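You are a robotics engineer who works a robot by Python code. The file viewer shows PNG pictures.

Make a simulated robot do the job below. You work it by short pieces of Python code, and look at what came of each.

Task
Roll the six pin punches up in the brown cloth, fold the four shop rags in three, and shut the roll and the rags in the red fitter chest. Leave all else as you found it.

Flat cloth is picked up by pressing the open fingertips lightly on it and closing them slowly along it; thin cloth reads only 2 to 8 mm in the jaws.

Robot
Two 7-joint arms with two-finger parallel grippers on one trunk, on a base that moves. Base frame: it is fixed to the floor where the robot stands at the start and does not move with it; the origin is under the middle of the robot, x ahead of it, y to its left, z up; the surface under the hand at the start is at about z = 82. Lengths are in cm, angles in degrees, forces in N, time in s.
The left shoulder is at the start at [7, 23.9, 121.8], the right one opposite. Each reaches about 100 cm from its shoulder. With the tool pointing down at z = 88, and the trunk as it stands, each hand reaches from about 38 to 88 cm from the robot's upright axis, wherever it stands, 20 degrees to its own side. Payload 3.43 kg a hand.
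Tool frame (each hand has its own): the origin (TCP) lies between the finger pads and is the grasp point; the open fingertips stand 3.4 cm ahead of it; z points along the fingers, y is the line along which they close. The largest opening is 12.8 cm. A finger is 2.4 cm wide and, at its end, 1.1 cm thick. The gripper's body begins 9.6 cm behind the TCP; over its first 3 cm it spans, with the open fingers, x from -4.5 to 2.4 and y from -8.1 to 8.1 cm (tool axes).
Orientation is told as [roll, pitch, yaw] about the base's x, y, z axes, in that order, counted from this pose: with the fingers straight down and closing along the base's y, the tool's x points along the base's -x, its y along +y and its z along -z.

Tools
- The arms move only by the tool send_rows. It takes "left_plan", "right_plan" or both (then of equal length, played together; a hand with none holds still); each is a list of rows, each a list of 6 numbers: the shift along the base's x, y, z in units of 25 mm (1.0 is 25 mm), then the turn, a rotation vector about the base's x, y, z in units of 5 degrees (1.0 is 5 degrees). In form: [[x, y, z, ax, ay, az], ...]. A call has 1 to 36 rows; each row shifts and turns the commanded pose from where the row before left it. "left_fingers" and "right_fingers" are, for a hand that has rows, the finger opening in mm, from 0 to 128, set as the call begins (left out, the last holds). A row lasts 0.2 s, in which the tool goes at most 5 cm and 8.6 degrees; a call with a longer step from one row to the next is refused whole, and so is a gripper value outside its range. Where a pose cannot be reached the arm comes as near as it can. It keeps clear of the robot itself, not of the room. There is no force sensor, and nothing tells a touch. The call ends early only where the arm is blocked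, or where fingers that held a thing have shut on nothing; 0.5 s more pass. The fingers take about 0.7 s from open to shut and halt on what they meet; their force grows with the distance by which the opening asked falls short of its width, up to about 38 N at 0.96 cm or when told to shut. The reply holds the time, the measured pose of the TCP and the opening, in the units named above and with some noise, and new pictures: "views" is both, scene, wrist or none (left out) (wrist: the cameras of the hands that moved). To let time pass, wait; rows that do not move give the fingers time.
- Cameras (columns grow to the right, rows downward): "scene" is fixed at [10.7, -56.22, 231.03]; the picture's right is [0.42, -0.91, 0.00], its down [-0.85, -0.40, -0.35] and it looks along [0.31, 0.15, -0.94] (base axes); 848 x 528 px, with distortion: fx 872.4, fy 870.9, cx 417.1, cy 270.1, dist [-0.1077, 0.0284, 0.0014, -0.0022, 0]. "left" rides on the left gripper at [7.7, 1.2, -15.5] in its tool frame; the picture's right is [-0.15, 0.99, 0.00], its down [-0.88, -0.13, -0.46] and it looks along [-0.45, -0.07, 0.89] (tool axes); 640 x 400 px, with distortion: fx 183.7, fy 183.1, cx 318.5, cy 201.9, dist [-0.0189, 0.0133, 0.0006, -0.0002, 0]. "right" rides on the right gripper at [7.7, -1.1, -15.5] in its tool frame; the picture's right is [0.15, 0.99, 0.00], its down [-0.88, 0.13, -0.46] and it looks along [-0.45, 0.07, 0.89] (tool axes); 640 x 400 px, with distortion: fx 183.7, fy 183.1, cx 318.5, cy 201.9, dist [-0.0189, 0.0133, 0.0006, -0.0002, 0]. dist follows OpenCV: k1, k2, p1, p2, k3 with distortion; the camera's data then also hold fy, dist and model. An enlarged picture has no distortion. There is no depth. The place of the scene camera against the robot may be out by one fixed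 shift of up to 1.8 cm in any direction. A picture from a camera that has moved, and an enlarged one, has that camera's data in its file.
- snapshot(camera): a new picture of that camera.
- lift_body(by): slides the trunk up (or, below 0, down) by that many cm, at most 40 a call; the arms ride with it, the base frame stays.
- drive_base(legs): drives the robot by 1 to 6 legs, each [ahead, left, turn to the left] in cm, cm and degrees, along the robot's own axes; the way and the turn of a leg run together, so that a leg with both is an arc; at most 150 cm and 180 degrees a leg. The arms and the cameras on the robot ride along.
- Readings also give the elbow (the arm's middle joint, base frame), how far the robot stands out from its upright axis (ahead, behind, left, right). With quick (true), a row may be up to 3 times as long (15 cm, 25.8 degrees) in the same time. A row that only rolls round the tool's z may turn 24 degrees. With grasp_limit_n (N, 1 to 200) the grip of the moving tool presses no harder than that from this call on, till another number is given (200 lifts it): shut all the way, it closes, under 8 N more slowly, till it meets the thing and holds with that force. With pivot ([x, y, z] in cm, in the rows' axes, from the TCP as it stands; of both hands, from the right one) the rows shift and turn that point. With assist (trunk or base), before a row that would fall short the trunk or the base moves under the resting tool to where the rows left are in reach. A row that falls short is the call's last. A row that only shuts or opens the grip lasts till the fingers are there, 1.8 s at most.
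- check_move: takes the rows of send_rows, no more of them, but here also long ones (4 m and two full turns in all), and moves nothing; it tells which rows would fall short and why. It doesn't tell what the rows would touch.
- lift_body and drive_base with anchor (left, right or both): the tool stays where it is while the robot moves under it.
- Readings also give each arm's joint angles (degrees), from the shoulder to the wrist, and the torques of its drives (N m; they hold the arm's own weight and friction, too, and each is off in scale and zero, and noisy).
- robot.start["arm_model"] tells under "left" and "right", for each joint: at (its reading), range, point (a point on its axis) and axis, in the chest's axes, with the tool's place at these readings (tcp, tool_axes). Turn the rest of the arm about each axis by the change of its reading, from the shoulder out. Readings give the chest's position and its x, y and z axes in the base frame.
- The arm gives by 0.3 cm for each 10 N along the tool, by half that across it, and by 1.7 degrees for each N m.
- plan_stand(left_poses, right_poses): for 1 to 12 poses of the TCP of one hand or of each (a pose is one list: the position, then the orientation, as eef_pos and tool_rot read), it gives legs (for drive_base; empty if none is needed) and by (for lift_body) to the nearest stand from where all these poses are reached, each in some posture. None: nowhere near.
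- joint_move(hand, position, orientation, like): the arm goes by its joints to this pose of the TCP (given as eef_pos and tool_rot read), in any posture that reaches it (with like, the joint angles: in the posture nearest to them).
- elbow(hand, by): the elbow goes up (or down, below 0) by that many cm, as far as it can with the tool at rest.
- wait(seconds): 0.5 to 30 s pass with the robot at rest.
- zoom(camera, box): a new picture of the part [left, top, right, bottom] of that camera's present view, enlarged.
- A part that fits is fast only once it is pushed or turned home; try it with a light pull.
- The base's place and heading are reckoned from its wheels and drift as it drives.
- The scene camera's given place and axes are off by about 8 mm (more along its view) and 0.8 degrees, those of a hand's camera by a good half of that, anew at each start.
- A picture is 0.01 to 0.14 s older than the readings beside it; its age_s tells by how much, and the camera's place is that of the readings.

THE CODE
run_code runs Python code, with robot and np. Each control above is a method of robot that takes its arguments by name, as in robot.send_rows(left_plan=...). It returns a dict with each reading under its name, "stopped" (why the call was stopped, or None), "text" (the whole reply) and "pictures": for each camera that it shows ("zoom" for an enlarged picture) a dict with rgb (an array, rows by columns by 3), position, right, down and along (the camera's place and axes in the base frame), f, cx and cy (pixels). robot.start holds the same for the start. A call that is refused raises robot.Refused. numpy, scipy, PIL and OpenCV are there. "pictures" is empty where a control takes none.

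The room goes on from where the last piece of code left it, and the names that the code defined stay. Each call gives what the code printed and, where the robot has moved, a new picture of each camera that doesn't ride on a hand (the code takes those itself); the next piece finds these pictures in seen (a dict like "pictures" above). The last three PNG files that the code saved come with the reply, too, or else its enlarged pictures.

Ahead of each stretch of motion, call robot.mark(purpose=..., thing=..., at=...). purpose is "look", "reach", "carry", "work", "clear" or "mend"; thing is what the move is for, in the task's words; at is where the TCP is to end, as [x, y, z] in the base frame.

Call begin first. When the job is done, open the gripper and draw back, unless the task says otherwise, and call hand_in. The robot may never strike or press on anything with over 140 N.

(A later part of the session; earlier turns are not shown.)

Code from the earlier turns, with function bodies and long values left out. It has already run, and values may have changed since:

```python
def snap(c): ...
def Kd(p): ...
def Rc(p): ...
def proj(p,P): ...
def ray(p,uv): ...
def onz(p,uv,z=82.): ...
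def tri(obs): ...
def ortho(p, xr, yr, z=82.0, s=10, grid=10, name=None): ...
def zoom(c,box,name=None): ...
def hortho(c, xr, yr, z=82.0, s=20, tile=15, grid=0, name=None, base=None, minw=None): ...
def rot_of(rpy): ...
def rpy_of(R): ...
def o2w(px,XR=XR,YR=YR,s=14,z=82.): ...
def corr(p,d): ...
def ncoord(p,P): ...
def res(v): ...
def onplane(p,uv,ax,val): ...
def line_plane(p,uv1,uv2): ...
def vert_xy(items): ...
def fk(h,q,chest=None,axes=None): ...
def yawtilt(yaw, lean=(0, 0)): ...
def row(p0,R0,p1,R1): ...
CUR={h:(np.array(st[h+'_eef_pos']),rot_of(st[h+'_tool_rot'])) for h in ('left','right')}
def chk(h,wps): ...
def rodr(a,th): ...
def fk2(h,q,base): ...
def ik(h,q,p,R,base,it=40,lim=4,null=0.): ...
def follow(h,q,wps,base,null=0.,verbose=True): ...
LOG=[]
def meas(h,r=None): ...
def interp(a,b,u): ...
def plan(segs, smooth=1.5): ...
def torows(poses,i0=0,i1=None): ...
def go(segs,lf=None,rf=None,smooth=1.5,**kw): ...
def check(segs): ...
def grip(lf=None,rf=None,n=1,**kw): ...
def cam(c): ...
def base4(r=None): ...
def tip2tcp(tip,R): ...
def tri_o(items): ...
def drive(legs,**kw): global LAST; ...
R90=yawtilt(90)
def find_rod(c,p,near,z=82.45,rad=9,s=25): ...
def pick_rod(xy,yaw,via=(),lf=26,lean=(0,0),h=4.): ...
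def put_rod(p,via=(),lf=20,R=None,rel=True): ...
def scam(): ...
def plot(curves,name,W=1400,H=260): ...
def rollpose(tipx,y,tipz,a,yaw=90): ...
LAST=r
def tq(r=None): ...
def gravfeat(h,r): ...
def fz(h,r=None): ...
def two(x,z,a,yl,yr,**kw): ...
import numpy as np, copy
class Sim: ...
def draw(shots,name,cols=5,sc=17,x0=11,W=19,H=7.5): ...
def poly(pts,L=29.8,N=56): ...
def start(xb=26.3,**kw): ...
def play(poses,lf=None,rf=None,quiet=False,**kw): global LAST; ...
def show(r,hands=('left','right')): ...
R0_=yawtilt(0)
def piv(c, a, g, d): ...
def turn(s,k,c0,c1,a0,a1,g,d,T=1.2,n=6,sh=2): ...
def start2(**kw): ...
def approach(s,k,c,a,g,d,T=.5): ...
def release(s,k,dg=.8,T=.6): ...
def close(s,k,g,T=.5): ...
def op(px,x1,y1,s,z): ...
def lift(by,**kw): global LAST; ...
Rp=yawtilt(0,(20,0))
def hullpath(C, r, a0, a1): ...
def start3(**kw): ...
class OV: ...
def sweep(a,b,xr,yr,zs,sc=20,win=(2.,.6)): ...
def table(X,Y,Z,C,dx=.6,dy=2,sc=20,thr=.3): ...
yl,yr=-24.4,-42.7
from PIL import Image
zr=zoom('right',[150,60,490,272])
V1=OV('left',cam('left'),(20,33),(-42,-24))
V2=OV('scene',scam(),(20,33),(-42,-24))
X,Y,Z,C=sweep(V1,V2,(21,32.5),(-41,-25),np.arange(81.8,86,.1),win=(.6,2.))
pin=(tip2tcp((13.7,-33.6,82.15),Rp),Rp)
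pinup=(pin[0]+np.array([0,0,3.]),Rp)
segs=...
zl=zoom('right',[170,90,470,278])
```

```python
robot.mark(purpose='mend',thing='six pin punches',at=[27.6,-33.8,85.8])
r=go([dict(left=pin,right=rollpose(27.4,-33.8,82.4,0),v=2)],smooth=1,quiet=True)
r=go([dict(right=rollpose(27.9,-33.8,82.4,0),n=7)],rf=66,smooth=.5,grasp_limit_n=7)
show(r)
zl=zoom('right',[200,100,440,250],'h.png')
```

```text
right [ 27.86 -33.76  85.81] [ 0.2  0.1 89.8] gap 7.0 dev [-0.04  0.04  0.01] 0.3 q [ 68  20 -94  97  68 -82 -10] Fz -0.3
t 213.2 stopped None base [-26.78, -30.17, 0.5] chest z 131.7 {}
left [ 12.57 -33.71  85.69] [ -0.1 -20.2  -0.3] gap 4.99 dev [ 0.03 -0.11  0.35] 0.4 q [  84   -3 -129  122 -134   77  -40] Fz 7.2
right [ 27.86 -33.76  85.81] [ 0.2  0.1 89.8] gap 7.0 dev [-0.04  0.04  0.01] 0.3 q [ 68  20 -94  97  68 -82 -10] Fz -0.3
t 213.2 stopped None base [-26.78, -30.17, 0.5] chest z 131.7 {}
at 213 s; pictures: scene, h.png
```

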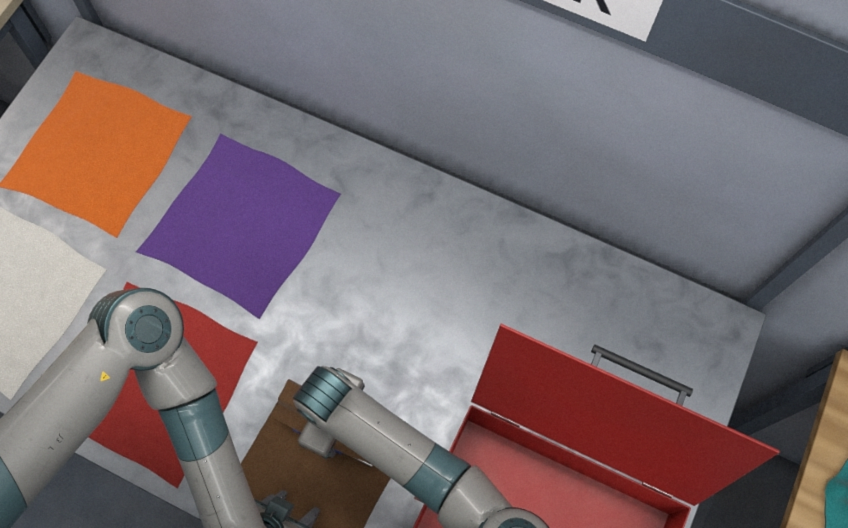

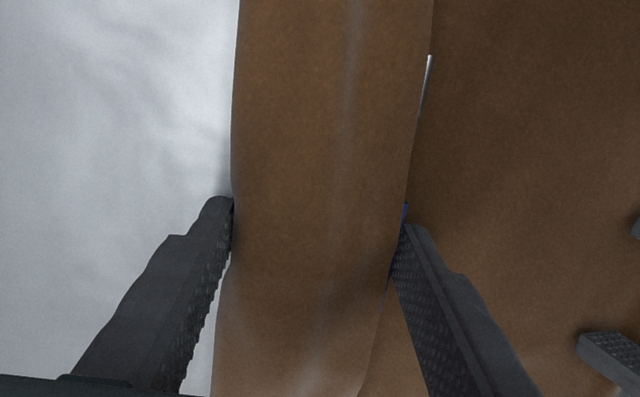

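```python
def rock(nx,nz,g,a,y=-33.8):
    s,c=np.sin(np.radians(a)),np.cos(np.radians(a)); return rollpose(nx+g/2*c,y,nz+g/2*s,a)
r=go([dict(right=rock(24.4,82.4,7,7,),w=3),dict(right=rock(24.6,82.35,6.8,15),w=2.5),dict(right=rock(24.6,82.35,6.8,15),n=3)],rf=45,smooth=.5,grasp_limit_n=7)
zl=zoom('right',[200,60,440,250],'h.png')
```

```text
right [ 27.08 -33.74  86.57] [-14.8  -0.2  89.9] gap 5.62 dev [0.08 0.06 0.06] 0.3 q [ 68  22 -98 109  50 -82   3] Fz -0.0
t 215.8 stopped None base [-26.77, -30.17, 0.5] chest z 131.72 {}
at 216 s; pictures: scene, h.png
```

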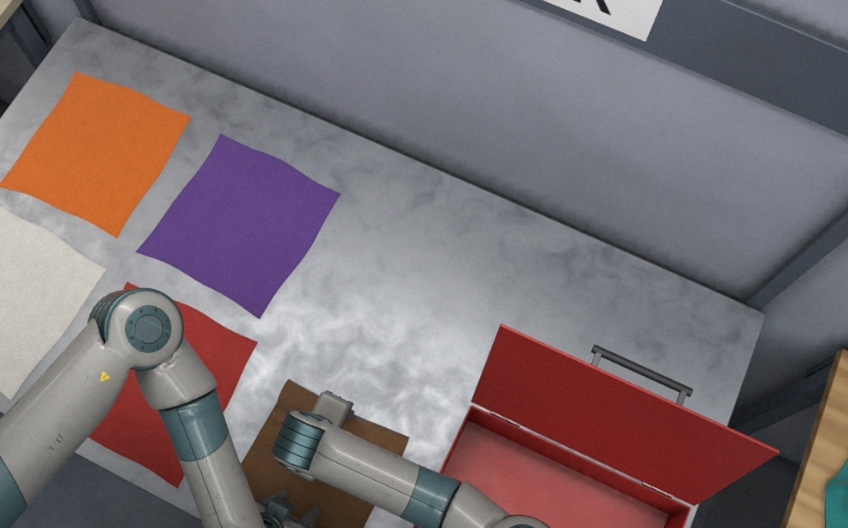

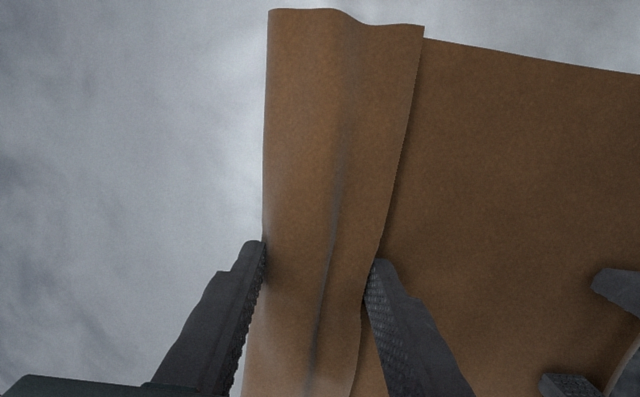

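```python
cr=cam('right'); cs=scam()
o1=hortho('right',(20,36),(-48,-30),z=83.5,s=40,tile=9,grid=1,name='a.png',base=cr)
o2=hortho('scene',(18,36),(-48,-20),z=83.5,s=32,grid=2,name='b.png',base=cs)
zl=zoom('left',[230,170,410,282],'c.png')
print(robot.snapshot(camera='right')['right_finger_gap'] if 'right_finger_gap' in robot.snapshot(camera='right') else '')
```

```text
at 217 s; pictures: a.png, b.png, c.png
```

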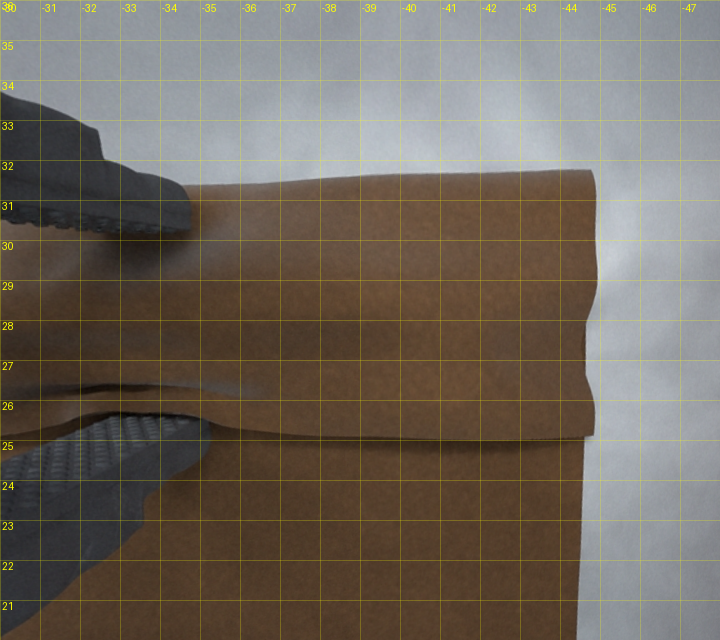

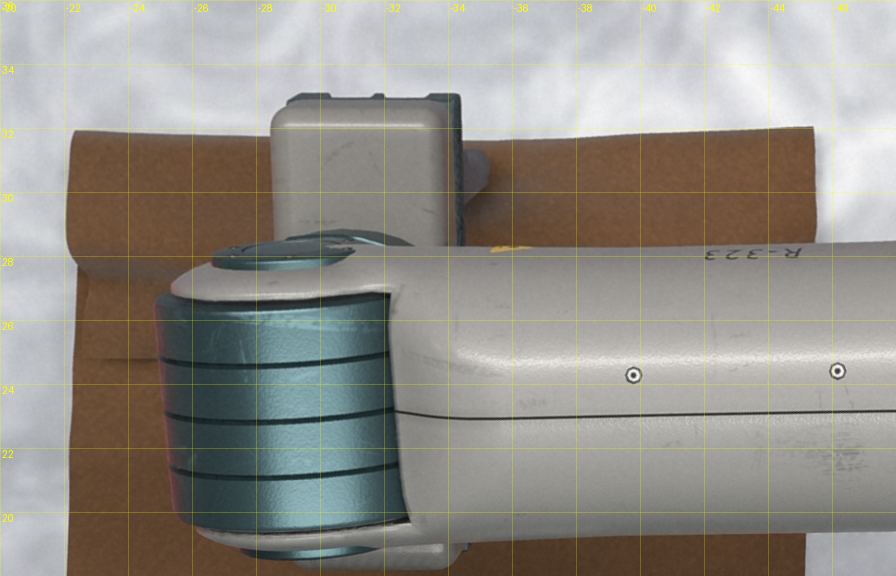

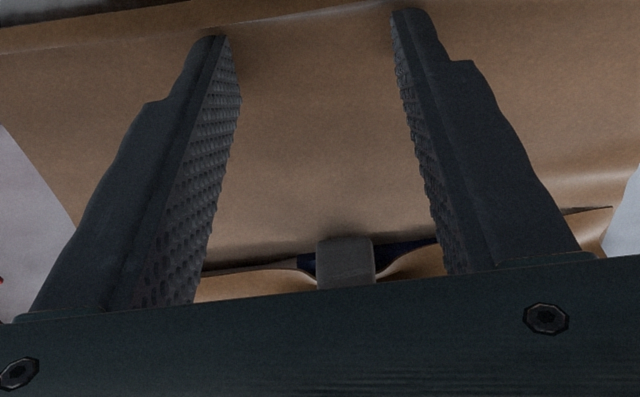

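```python
robot.mark(purpose='clear',thing='six pin punches',at=[26,-33.8,90.5])
r=grip(rf=62,quiet=True,grasp_limit_n=20)
pR,RR=CUR['right']
r=go([dict(left=pinup,right=(pR-RR[:,2]*4,RR),v=2.5)],smooth=.5,quiet=True)
robot.mark(purpose='reach',thing='brown cloth',at=[11.5,-42.7,85.7])
segs=[dict(left=(np.array([11.8,-26,89.5]),yawtilt(15,(16,0))),right=rollpose(24,-40,87.5,5),v=3.5),
      dict(left=(np.array([11.5,-22,89.5]),yawtilt(60,(5,0))),right=rollpose(19,-43.5,86.5,0),v=3),
      dict(left=rollpose(11.5,yl,85,0),right=rollpose(11.5,yr,85,0),v=3)]
r=go(segs,lf=24,rf=24)
cl=cam('left');cr=cam('right')
o1=hortho('left',(8,34),(-36,-19),z=82.6,s=28,tile=9,grid=1,name='a.png',base=cl)
o2=hortho('right',(8,34),(-50,-38),z=82.6,s=28,tile=9,grid=1,name='b.png',base=cr)
Image.fromarray(np.hstack([np.array(Image.open('a.png')),np.array(Image.open('b.png'))])).save('ab.png')
import os; os.remove('a.png'); os.remove('b.png')
o3=hortho('scene',(12,36),(-48,-20),z=83.5,s=30,grid=2,name='c.png',base=scam())
```

```text
left [ 11.58 -24.52  88.54] [-0.3 -0.1 89.7] gap 2.38 dev [ 0.08 -0.12  0.14] 0.4 q [  76   22 -110  127 -117   79   20] Fz 1.0
right [ 11.55 -42.63  88.47] [-0.1 -0.1 90. ] gap 2.32 dev [0.05 0.07 0.07] 0.1 q [ 65  35 -99 132  59 -87   9] Fz 3.0
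t 222.0 stopped None base [-26.78, -30.17, 0.5] chest z 131.71 {}
at 222 s; pictures: scene, ab.png, c.png
```

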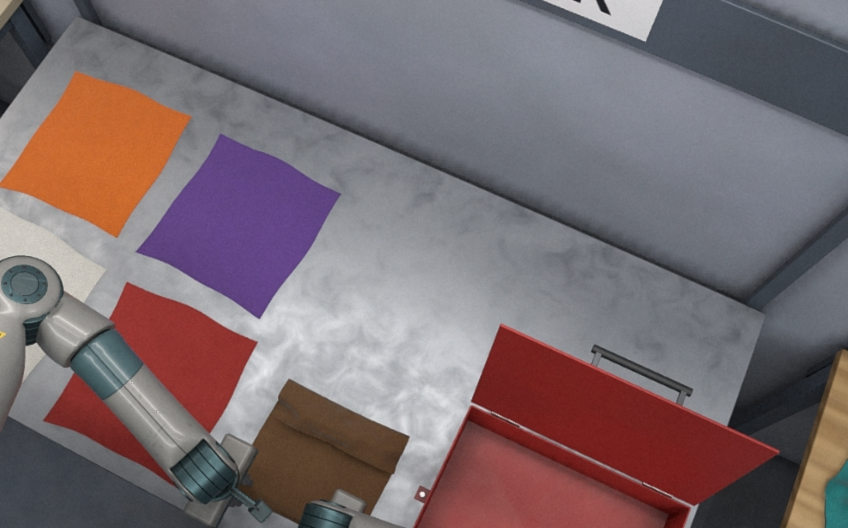

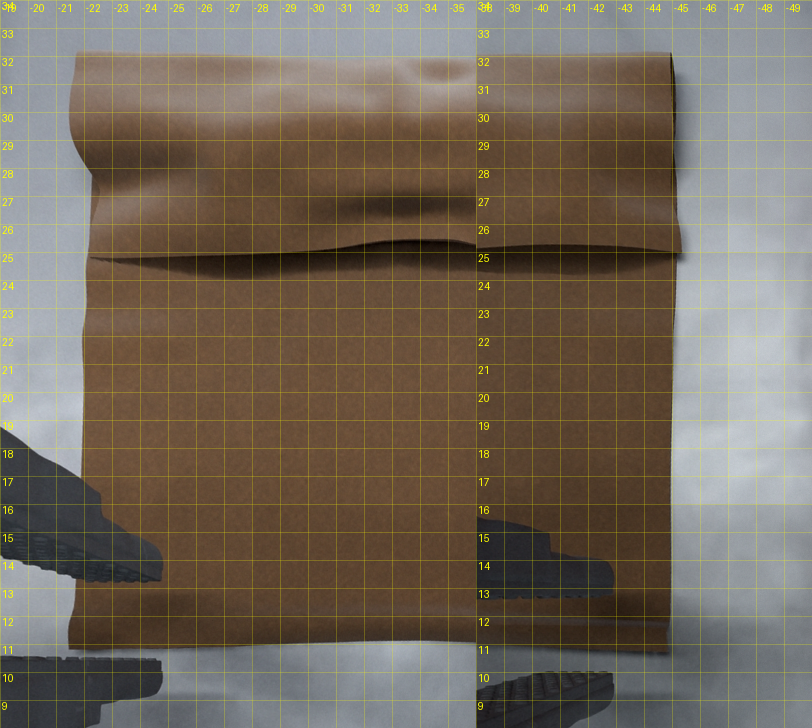

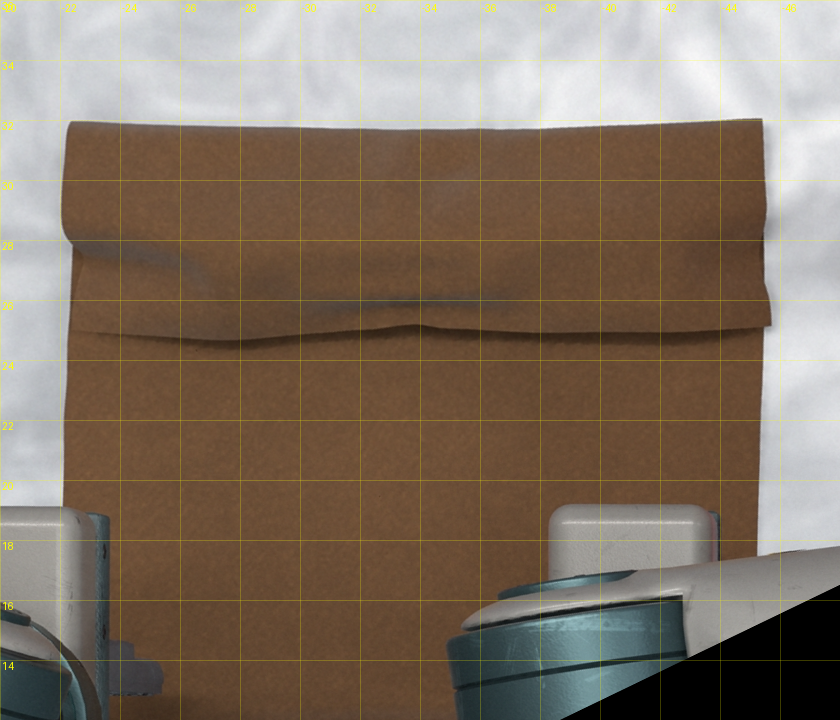

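```python
r=go([dict(left=rollpose(11.75,yl,81.9,2),right=rollpose(11.6,yr,81.9,2),v=1.6)],lf=27,rf=27,smooth=1,quiet=True)
r=grip(lf=0,rf=0,grasp_limit_n=7)
```

```text
left [ 11.66 -24.49  85.49] [-2.3  0.1 89.8] gap 0.25 dev [ 0.03 -0.09  0.19] 0.4 q [  72   22 -112  125 -123   78   20] Fz 3.3
right [ 11.64 -42.56  85.52] [-2.3  0.  90. ] gap 0.2 dev [0.16 0.14 0.22] 0.3 q [  62   35 -101  130   53  -86    9] Fz 8.8
t 224.9 stopped None base [-26.78, -30.17, 0.5] chest z 131.71 {}
at 225 s; pictures: scene
```

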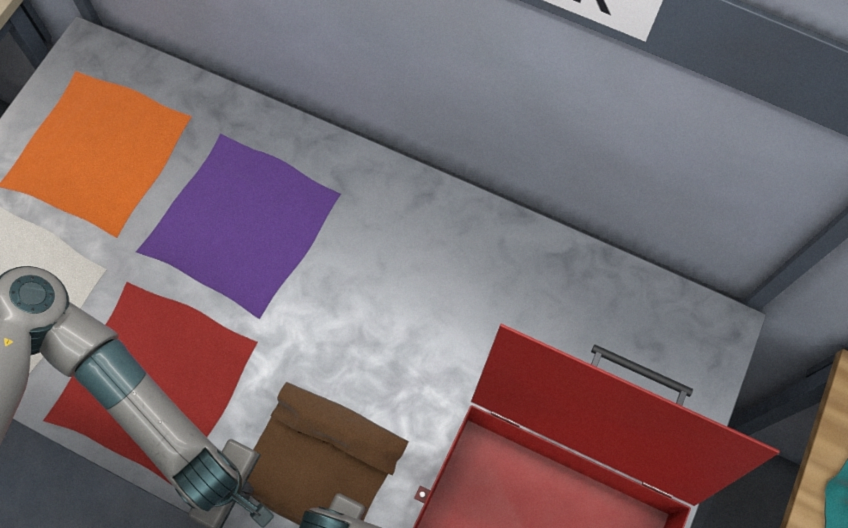

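```python
robot.mark(purpose='work',thing='brown cloth',at=[34.8,-42.7,86])
r=go([two(12.4,84,0,yl,yr,v=2),two(15,88.5,0,yl,yr,v=3),two(20,92.3,0,yl,yr,v=3),two(25,93.3,0,yl,yr,v=3)],grasp_limit_n=20)
cl=cam('left');cr=cam('right')
zl=zoom('left',[150,0,490,212]); zr=zoom('right',[150,60,490,272])
Image.fromarray(np.vstack([zl['rgb'],zr['rgb']])).save('h.png')
o1=hortho('right',(20,34),(-48,-38),z=82.8,s=40,tile=7,grid=1,name='b.png',base=cr)
```

```text
left [ 24.98 -24.54  96.86] [-0.5 -0.1 89.7] gap 0.23 dev [-0.02 -0.14  0.16] 0.6 q [  86   24 -103  112  -99   78   -1] Fz -2.4
right [ 25.1  -42.65  96.75] [ 0.  -0.1 90. ] gap 0.2 dev [0.1  0.05 0.05] 0.1 q [ 76  34 -91 115  76 -87  -8] Fz 1.5
t 227.2 stopped None base [-26.78, -30.17, 0.5] chest z 131.73 {}
at 227 s; pictures: scene, h.png, b.png
```

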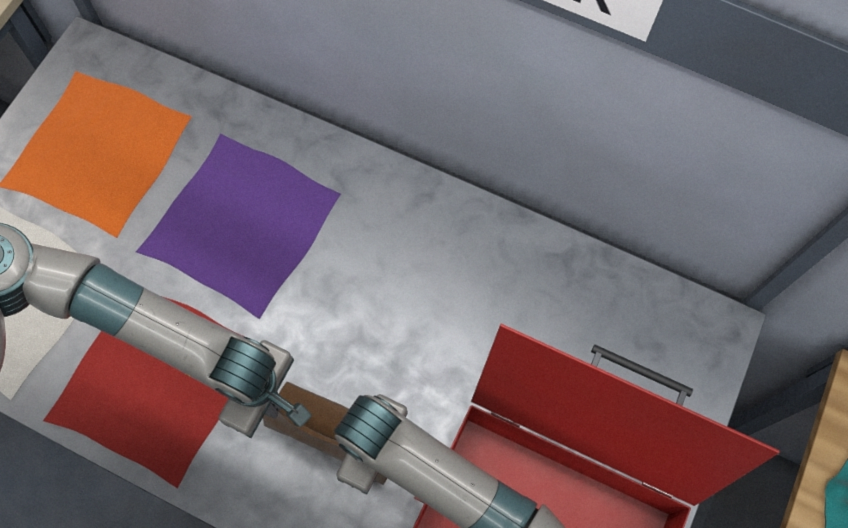

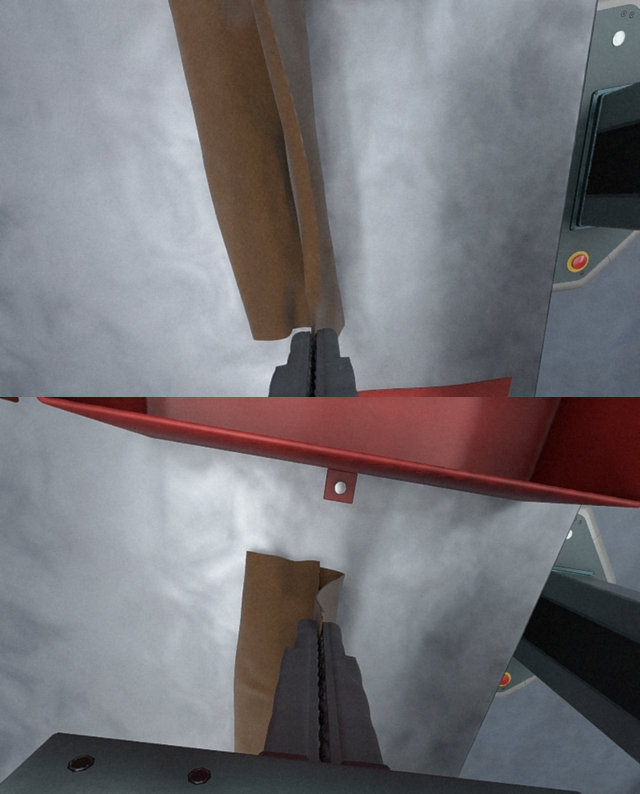

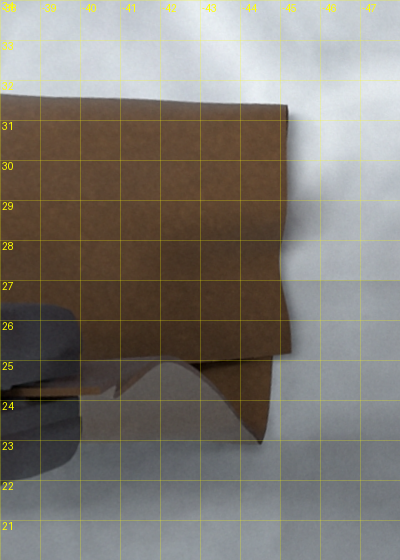

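```python
r=go([two(29.8,92.6,0,yl,yr,v=3),two(34.3,89.6,0,yl,yr,v=3),two(37.0,85.3,0,yl,yr,v=2),two(36.8,83.2,0,yl,yr,v=1.5)])
cl=cam('left');cr=cam('right')
o1=hortho('left',(22,39),(-36,-19),z=83.2,s=34,tile=9,grid=1,name='a.png',base=cl)
o2=hortho('right',(22,39),(-48,-39),z=83.2,s=34,tile=9,grid=1,name='b.png',base=cr)
Image.fromarray(np.hstack([np.array(Image.open('a.png')),np.array(Image.open('b.png'))])).save('ab.png')
os.remove('a.png'); os.remove('b.png')
zr=zoom('right',[290,130,440,224],'c.png')
```

```text
left [ 36.82 -24.51  86.75] [-0.5 -0.1 89.7] gap 0.23 dev [ 0.02 -0.11  0.15] 0.6 q [  78   17 -104   82 -100   71  -23] Fz 0.9
right [ 36.86 -42.63  86.66] [ 0.  -0.2 90. ] gap 0.2 dev [0.06 0.07 0.06] 0.2 q [ 71  26 -93  85  73 -78 -28] Fz 2.0
t 229.5 stopped None base [-26.78, -30.17, 0.5] chest z 131.67 {}
at 229 s; pictures: scene, ab.png, c.png
```

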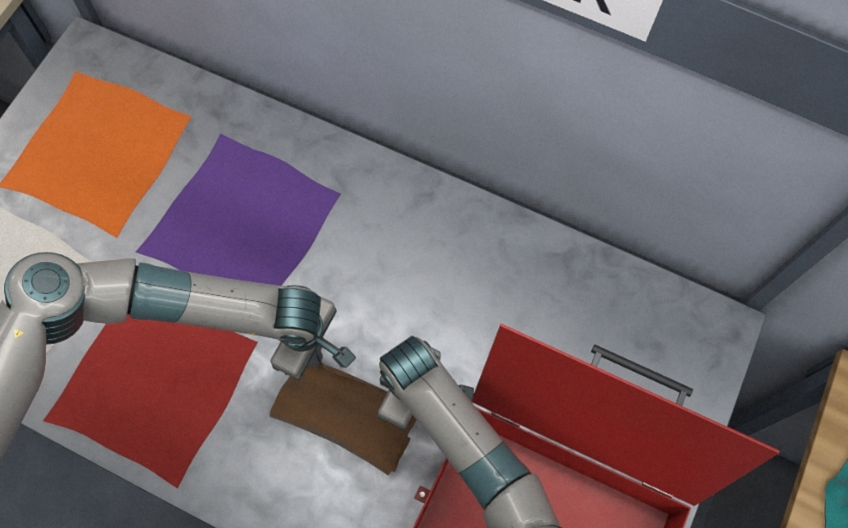

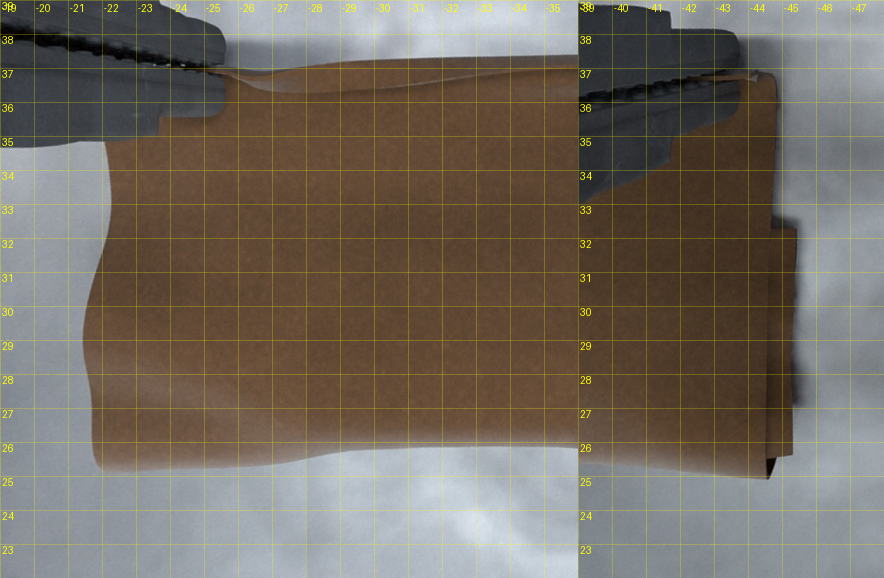

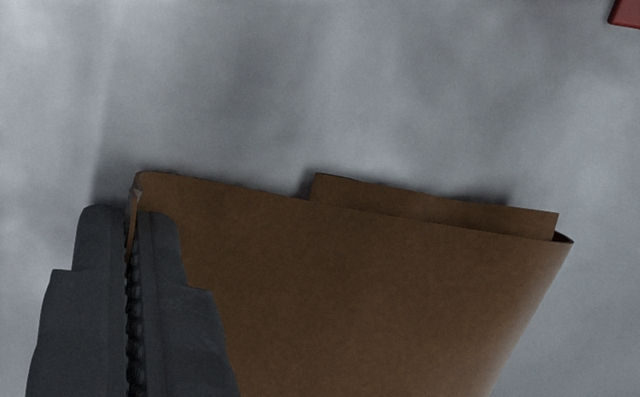

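```python
r=go([two(36.6,82.5,0,yl,yr,v=1.5)],smooth=.5,quiet=True)
robot.mark(purpose='clear',thing='brown cloth',at=[38.8,-42.7,88.5])
r=grip(lf=16,rf=16,quiet=True)
r=go([two(38.2,82.6,0,yl,yr,v=1.5),two(38.6,85.5,0,yl,yr,v=2.5)],smooth=1,quiet=True)
robot.mark(purpose='reach',thing='brown cloth',at=[29.2,-33.3,91.5])
segs=[dict(left=(np.array([36.,-16.5,91.]),R90),right=(np.array([34.,-39,91.5]),yawtilt(65)),v=3.5),
      dict(left=(np.array([33.,-14.5,92.]),R90),right=(np.array([29.2,-33.3,92.]),R0_),v=3.5)]
r=go(segs,lf=28,rf=36)
cl=cam('left');cr=cam('right')
o1=hortho('right',(22,40),(-47,-20),z=84.5,s=34,tile=9,grid=1,name='a.png',base=cr)
zl=zoom('left',[200,0,480,175],'b.png')
```

```text
left [ 33.08 -14.58  92.13] [-0.4 -0.1 89.7] gap 2.84 dev [ 0.08 -0.08  0.13] 0.5 q [  83   32 -105   99 -100   73  -22] Fz -0.2
right [ 29.32 -33.27  92.07] [-0.2  0.1  0.1] gap 3.58 dev [0.12 0.03 0.07] 0.2 q [ 67  20 -83  99  69 -92  78] Fz 2.9
t 235.9 stopped None base [-26.78, -30.17, 0.5] chest z 131.66 {}
at 236 s; pictures: scene, a.png, b.png
```

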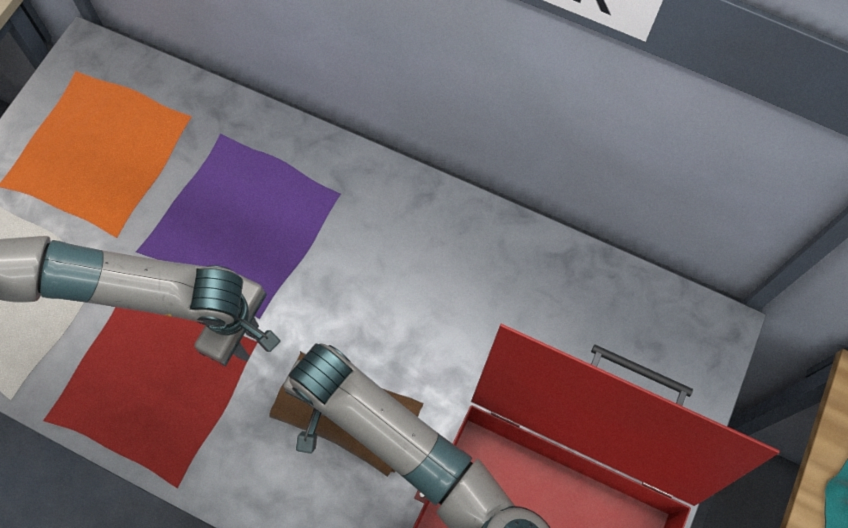

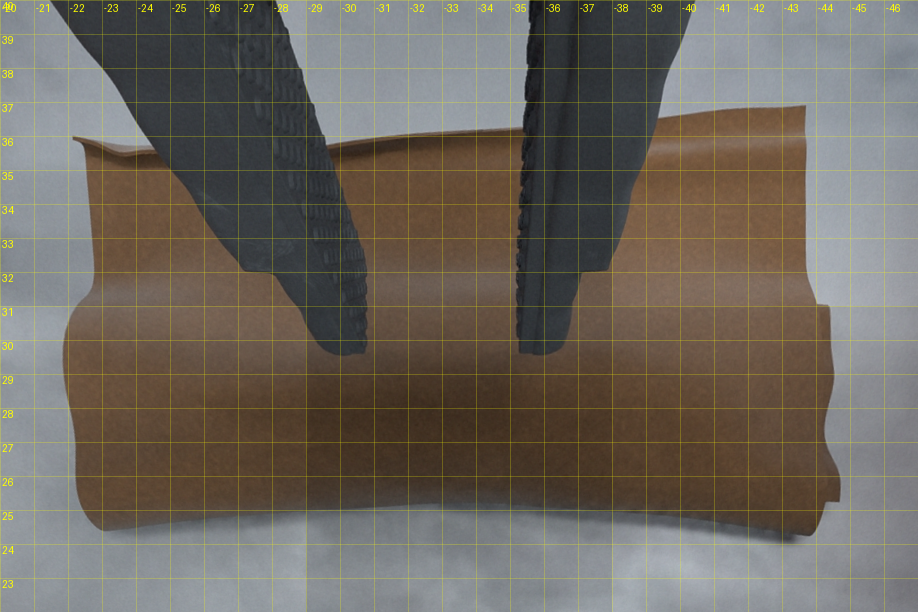

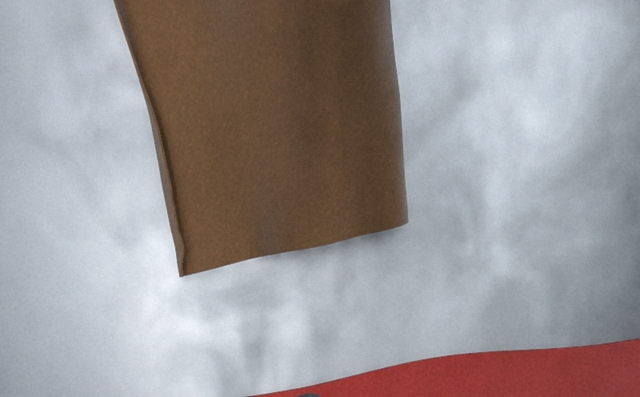

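```python
V1=OV('left',cam('left'),(23,39),(-42,-21),z=84); V2=OV('right',cam('right'),(23,39),(-42,-21),z=84)
X,Y,Z,C=sweep(V1,V2,(24,38),(-40,-22),np.arange(81.8,86.5,.05),win=(.6,2.)); table(X,Y,Z,C,dx=.5)
Image.fromarray(cam('right')['rgb']).save('a.png')
```

```text
x\y -23.0 -25.0 -27.0 -29.0 -31.0 -33.0 -35.0 -37.0 -39.0
 37.8  86.0     .     .     .  82.5     .     .     .     .
 37.3  82.6     .     .     .  82.5     .     .     .     .
 36.8  82.5     .     .     .  82.5     .     .     .     .
 36.3  82.6     .     .     .  82.5     .     .     .     .
 35.8  82.1     .     .  83.1  82.5     .     .     .     .
 35.3  82.4     .     .     .     .  81.9     .     .     .
 34.8  85.4     .  82.4     .     .  82.1     .     .     .
 34.3     .     .  82.4     .     .     .     .     .     .
 33.8     .     .     .     .     .     .     .     .     .
 33.3     .  82.6     .     .  83.9     .     .     .     .
 32.8     .     .     .     .  83.9     .     .     .     .
 32.3     .     .     .     .  83.9     .     .     .     .
 31.8     .     .  82.4     .  83.8     .     .     .     .
 31.3  82.2     .     .     .  83.7     .     .     .     .
 30.8     .  85.9     .     .  83.5     .     .     .     .
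 30.3     .     .  82.6     .  85.5     .     .     .     .
 29.8     .     .  82.6     .  85.3     .     .     .     .
 29.3     .     .  82.7     .  85.3     .     .     .     .
 28.8     .     .     .     .  83.3     .     .     .     .
 28.3     .     .     .  81.8  83.3     .     .     .     .
 27.8     .     .     .     .  83.2     .     .     .     .
 27.3     .     .     .     .  83.0     .     .     .     .
 26.8     .     .     .  85.7  82.9     .     .     .     .
 26.3  82.6  82.7  83.0  82.3  82.8     .     .     .     .
 25.8  81.8  82.4  81.9  82.3     .     .     .     .     .
 25.3  82.0  82.4  81.9  82.3     .     .     .     .     .
 24.8  82.0  82.4  81.9  82.3     .     .     .     .     .
 24.3  82.0  82.3  81.9  82.3  82.1     .     .     .     .
at 236 s; pictures: a.png
```

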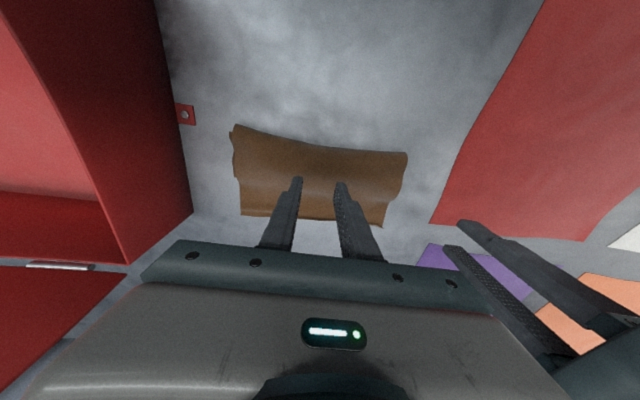

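```python
f0=fz('right')
r=go([dict(right=(np.array([29.5,-33.4,89.3]),R0_),v=2),dict(right=(np.array([29.5,-33.4,88.3]),R0_),v=.5)],smooth=.5)
print(f0,fz('right'))
zl=zoom('left',[270,0,430,100],'a.png'); zr=zoom('right',[230,130,410,242],'b.png')
```

```text
right [ 29.62 -33.36  88.33] [-0.3  0.2  0.1] gap 3.58 dev [0.12 0.04 0.03] 0.4 q [ 65  19 -86  96  66 -88  76] Fz 1.8
t 237.1 stopped None base [-26.78, -30.17, 0.5] chest z 131.7 {}
4.85002104783152 3.8284606825477003
at 237 s; pictures: scene, a.png, b.png
```

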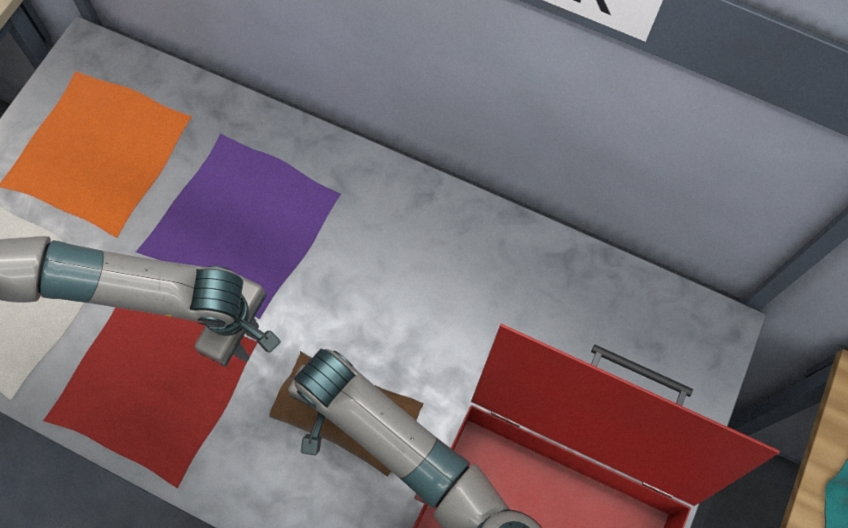

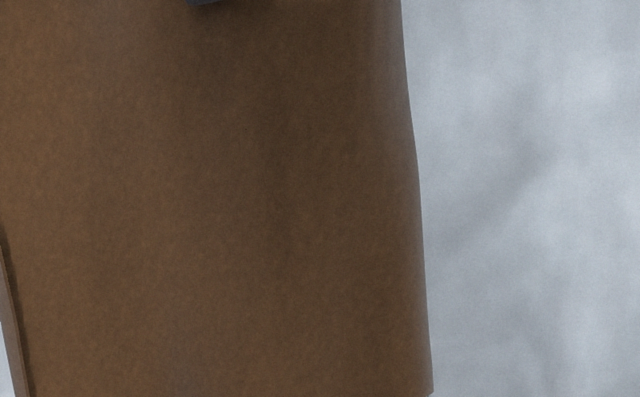

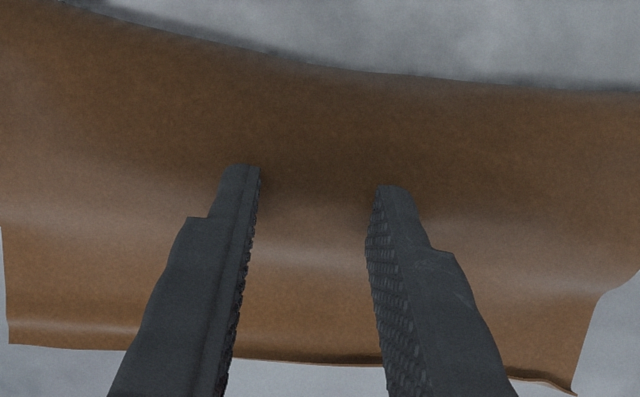

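```python
r=go([dict(right=(np.array([29.5,-33.4,87.95]),R0_),v=.3)],smooth=.01)
print(fz('right'))
zr=zoom('right',[230,130,410,242],'b.png')
```

```text
right [ 29.65 -33.34  88.15] [-0.2  0.1  0.1] gap 3.58 dev [0.15 0.06 0.2 ] 0.2 q [ 65  19 -86  95  66 -88  76] Fz 5.4
t 237.8 stopped None base [-26.78, -30.17, 0.5] chest z 131.71 {}
7.360667530483317
at 238 s; pictures: scene, b.png
```

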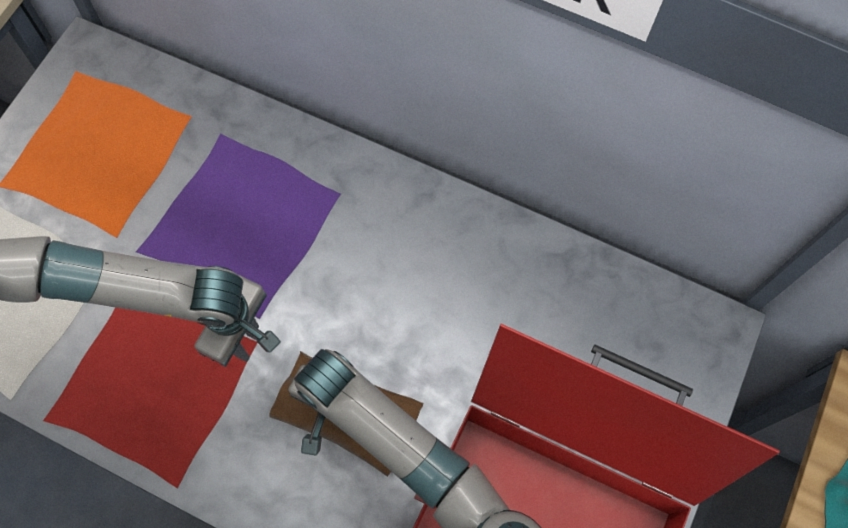

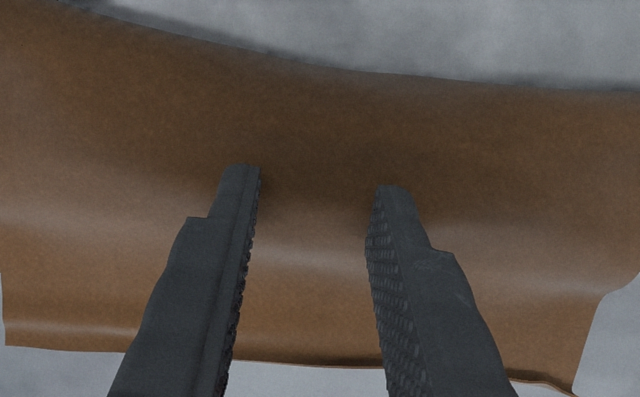

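```python
r=grip(rf=0,grasp_limit_n=7)
zr=zoom('right',[200,110,440,260],'b.png'); zl=zoom('left',[200,0,480,175],'a.png')
```

```text
right [ 29.59 -33.29  88.11] [-0.1  0.1  0. ] gap 0.31 dev [0.09 0.11 0.16] 0.1 q [ 65  19 -86  95  66 -88  76] Fz 6.0
t 241.0 stopped None base [-26.78, -30.17, 0.5] chest z 131.7 {}
at 241 s; pictures: scene, b.png, a.png
```

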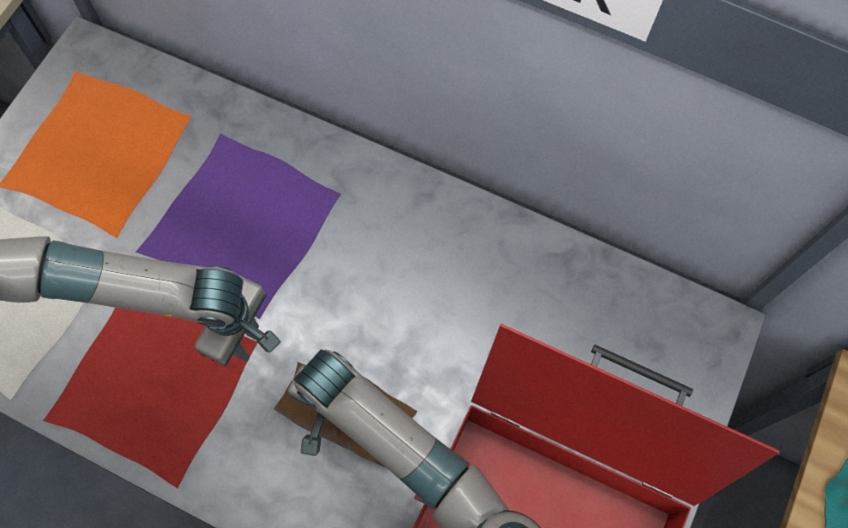

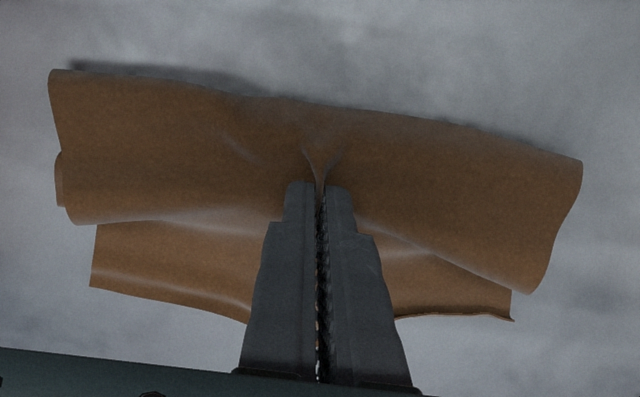

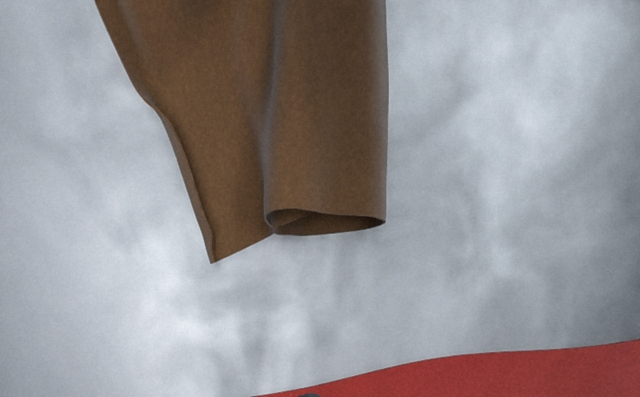

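```python
robot.mark(purpose='work',thing='roll',at=[29.3,-33.4,90.6])
r=go([dict(right=(np.array([29.3,-33.4,90.6]),R0_),v=.6)],rf=0,smooth=1,grasp_limit_n=200)
print(fz('right'))
zr=zoom('right',[200,110,440,260],'b.png'); zl=zoom('left',[220,0,460,150],'a.png')
```

```text
right [ 29.41 -33.39  90.51] [-0.2  0.1  0.1] gap 0.25 dev [ 0.11  0.01 -0.09] 0.2 q [ 66  20 -84  98  68 -90  77] Fz -3.9
t 242.7 stopped None base [-26.78, -30.17, 0.5] chest z 131.7 {}
-1.9404179063932872
at 243 s; pictures: scene, b.png, a.png
```

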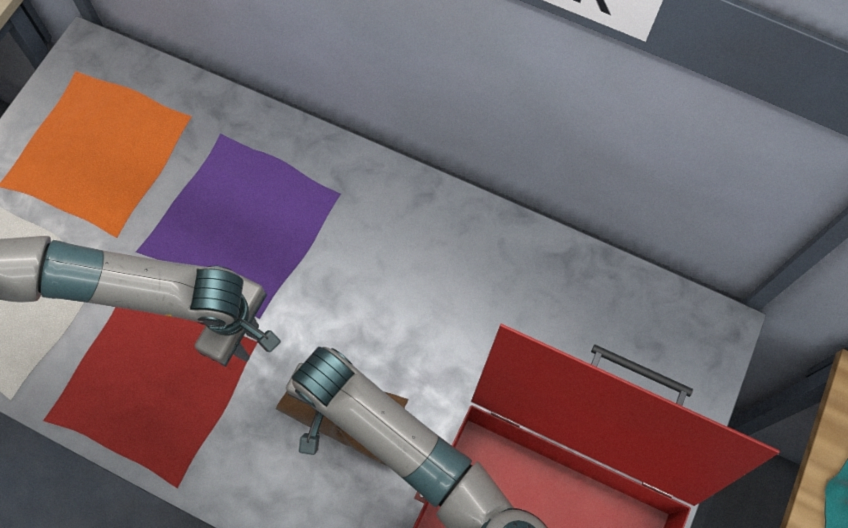

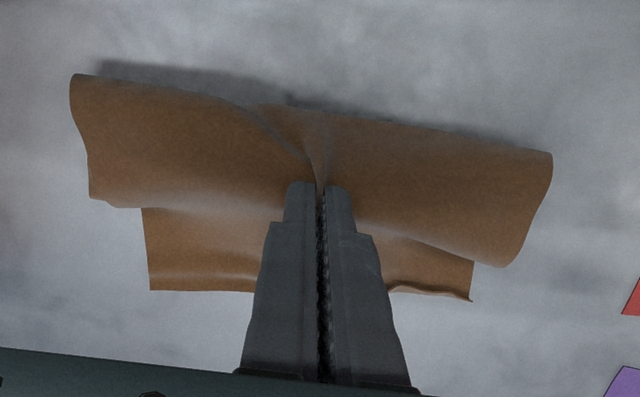

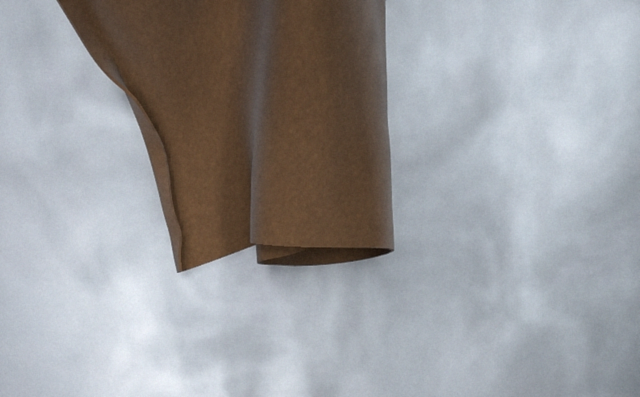

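```python
r=go([dict(right=(np.array([28.8,-33.4,92.4]),R0_),v=.8)],smooth=.5)
print(fz('right'))
zr=zoom('right',[200,110,440,260],'b.png'); zl=zoom('left',[220,0,460,150],'a.png')
```

```text
right [ 28.91 -33.38  92.3 ] [-0.2  0.1  0.1] gap 0.25 dev [ 0.11  0.02 -0.1 ] 0.2 q [ 67  20 -84 100  69 -92  78] Fz -5.0
t 243.9 stopped None base [-26.78, -30.17, 0.5] chest z 131.7 {}
-3.0068984574729485
at 244 s; pictures: scene, b.png, a.png
```

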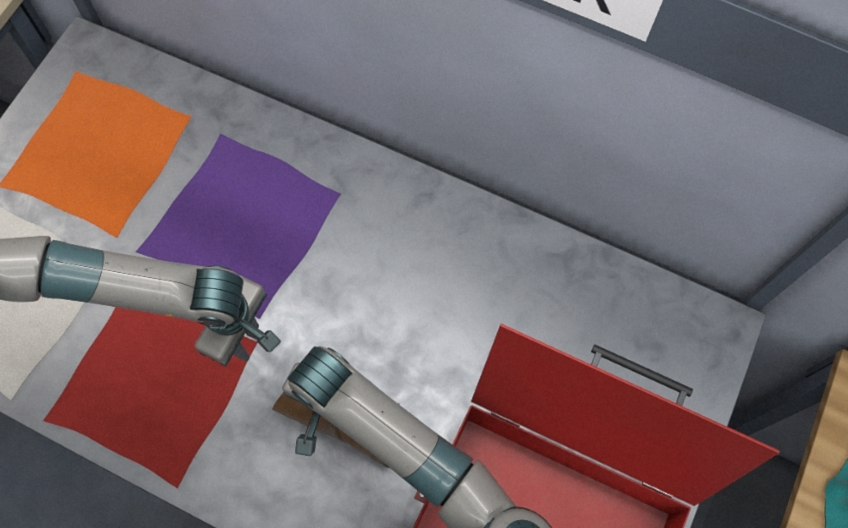

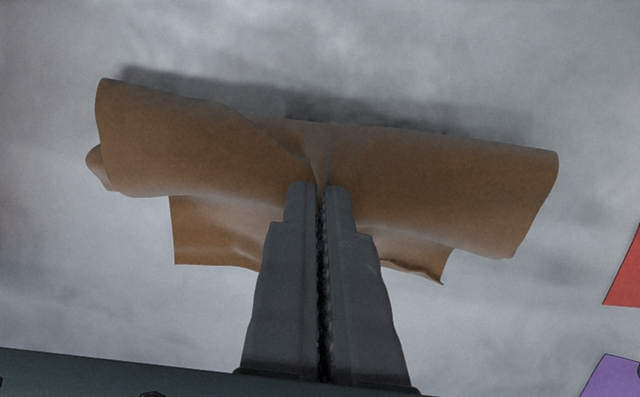

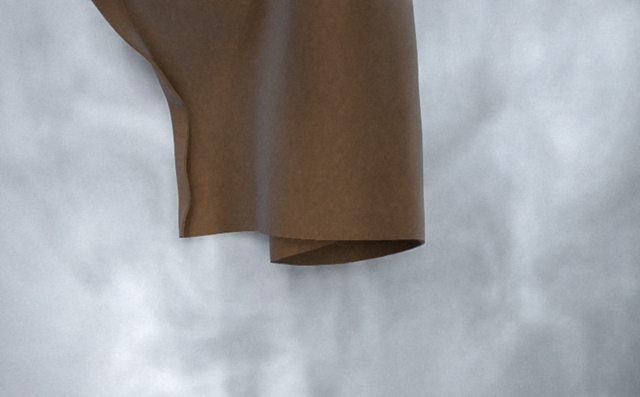

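```python
def zc(c,box,name=None):
    p=scam() if c=='scene' else cam(c); z=zoom(c,box,name)
    for k in ('position','right','down','along'): z[k]=p[k]
    return z
ZR=zc('right',[200,110,440,260]); ZL=zc('left',[220,0,460,150]); ZS=zc('scene',[260,345,430,490],'s.png')
print('tongue left corner',tri([(ZL,(180,237)),(ZR,(442,284))]))
print('front left end',tri([(ZL,(424,243)),(ZR,(557,155))]))
print('top rear left',tri([(ZL,(262,233)),(ZR,(510,258))]))
print(ZS['rgb'].shape)
```

```text
tongue left corner (array([ 35.22, -24.56,  82.8 ]), [array([1.9, 1.3]), array([-1.2,  1. ])])
front left end (array([ 25.67, -22.62,  86.35]), [array([2.4, 1.7]), array([-2.3,  1.3])])
top rear left (array([ 31.28, -23.55,  86.97]), [array([13.4,  8.6]), array([-9.2,  7.1])])
(527, 848, 3)
at 244 s; pictures: s.png
```

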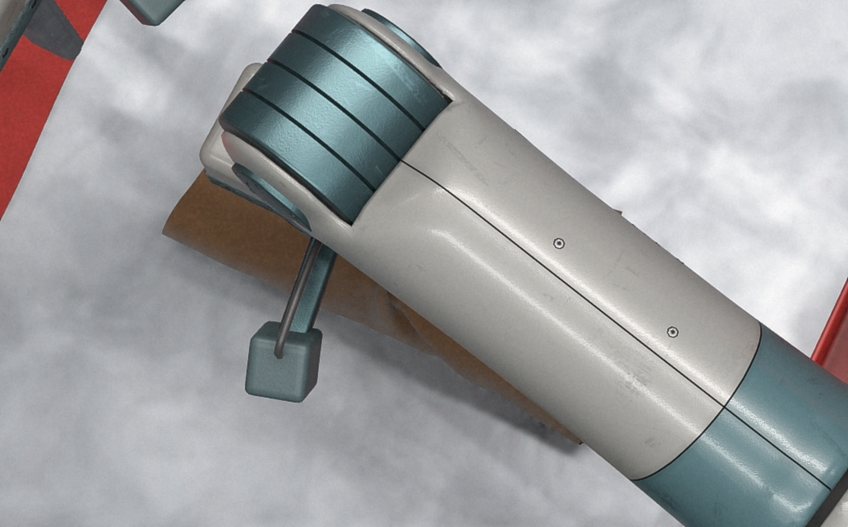

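```python
print('front right end',tri([(ZS,(583,443)),(ZR,(98,81))]))
print('front left end',tri([(ZS,(162,233)),(ZR,(557,155))]))
Rt=yawtilt(0,(-35,0))
c=check([dict(right=(tip2tcp((23,-33.4,93),Rt),Rt)),dict(right=(tip2tcp((30,-33.4,86.5),Rt),Rt))])
print(LAST['right_elbow'] if 'right_elbow' in LAST else [k for k in LAST])
```

```text
front right end (array([ 25.95, -44.5 ,  83.49]), [array([ 0.7, -2.6]), array([-0.6, -2.7])])
front left end (array([ 25.43, -23.15,  87.41]), [array([-1.1,  1.2]), array([-1. ,  1.4])])
every row is in reach
[18.6, -65.7, 116.2]
at 244 s; pictures: scene
```

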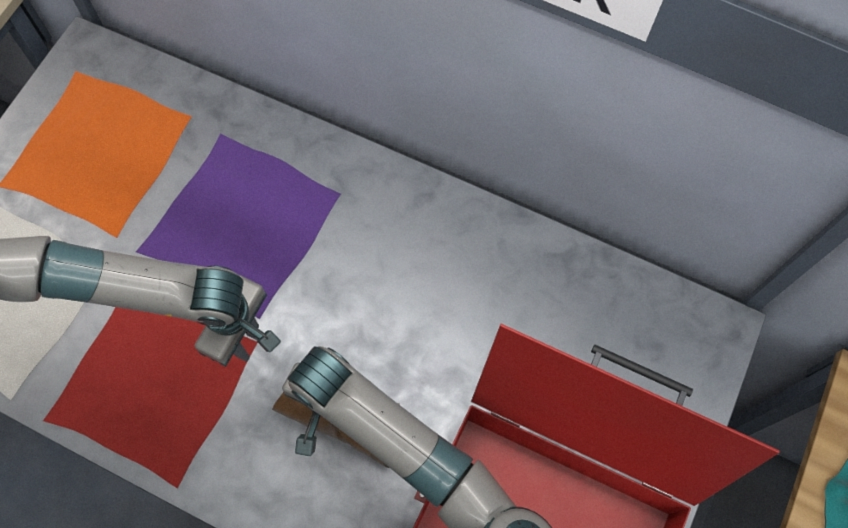

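```python
robot.mark(purpose='work',thing='roll',at=[27.5,-33.4,93.8])
Rt=yawtilt(0,(-32,0))
r=go([dict(right=(tip2tcp((25.5,-33.4,90.8),Rt),Rt),v=1,w=5)],smooth=1)
ZR=zc('right',[170,90,470,278],'b.png'); ZL=zc('left',[240,0,480,150],'a.png'); ZS=zc('scene',[250,345,430,500],'s.png')
print(r['right_elbow'])
```

```text
right [ 27.47 -33.35  93.68] [ 0.  31.9  0.1] gap 0.25 dev [ 0.17  0.05 -0.  ] 0.1 q [  69   14  -82   75   98 -102   62] Fz -4.2
t 246.1 stopped None base [-26.78, -30.17, 0.5] chest z 131.69 {}
[20.1, -61.0, 117.0]
at 246 s; pictures: scene, b.png, a.png, s.png
```

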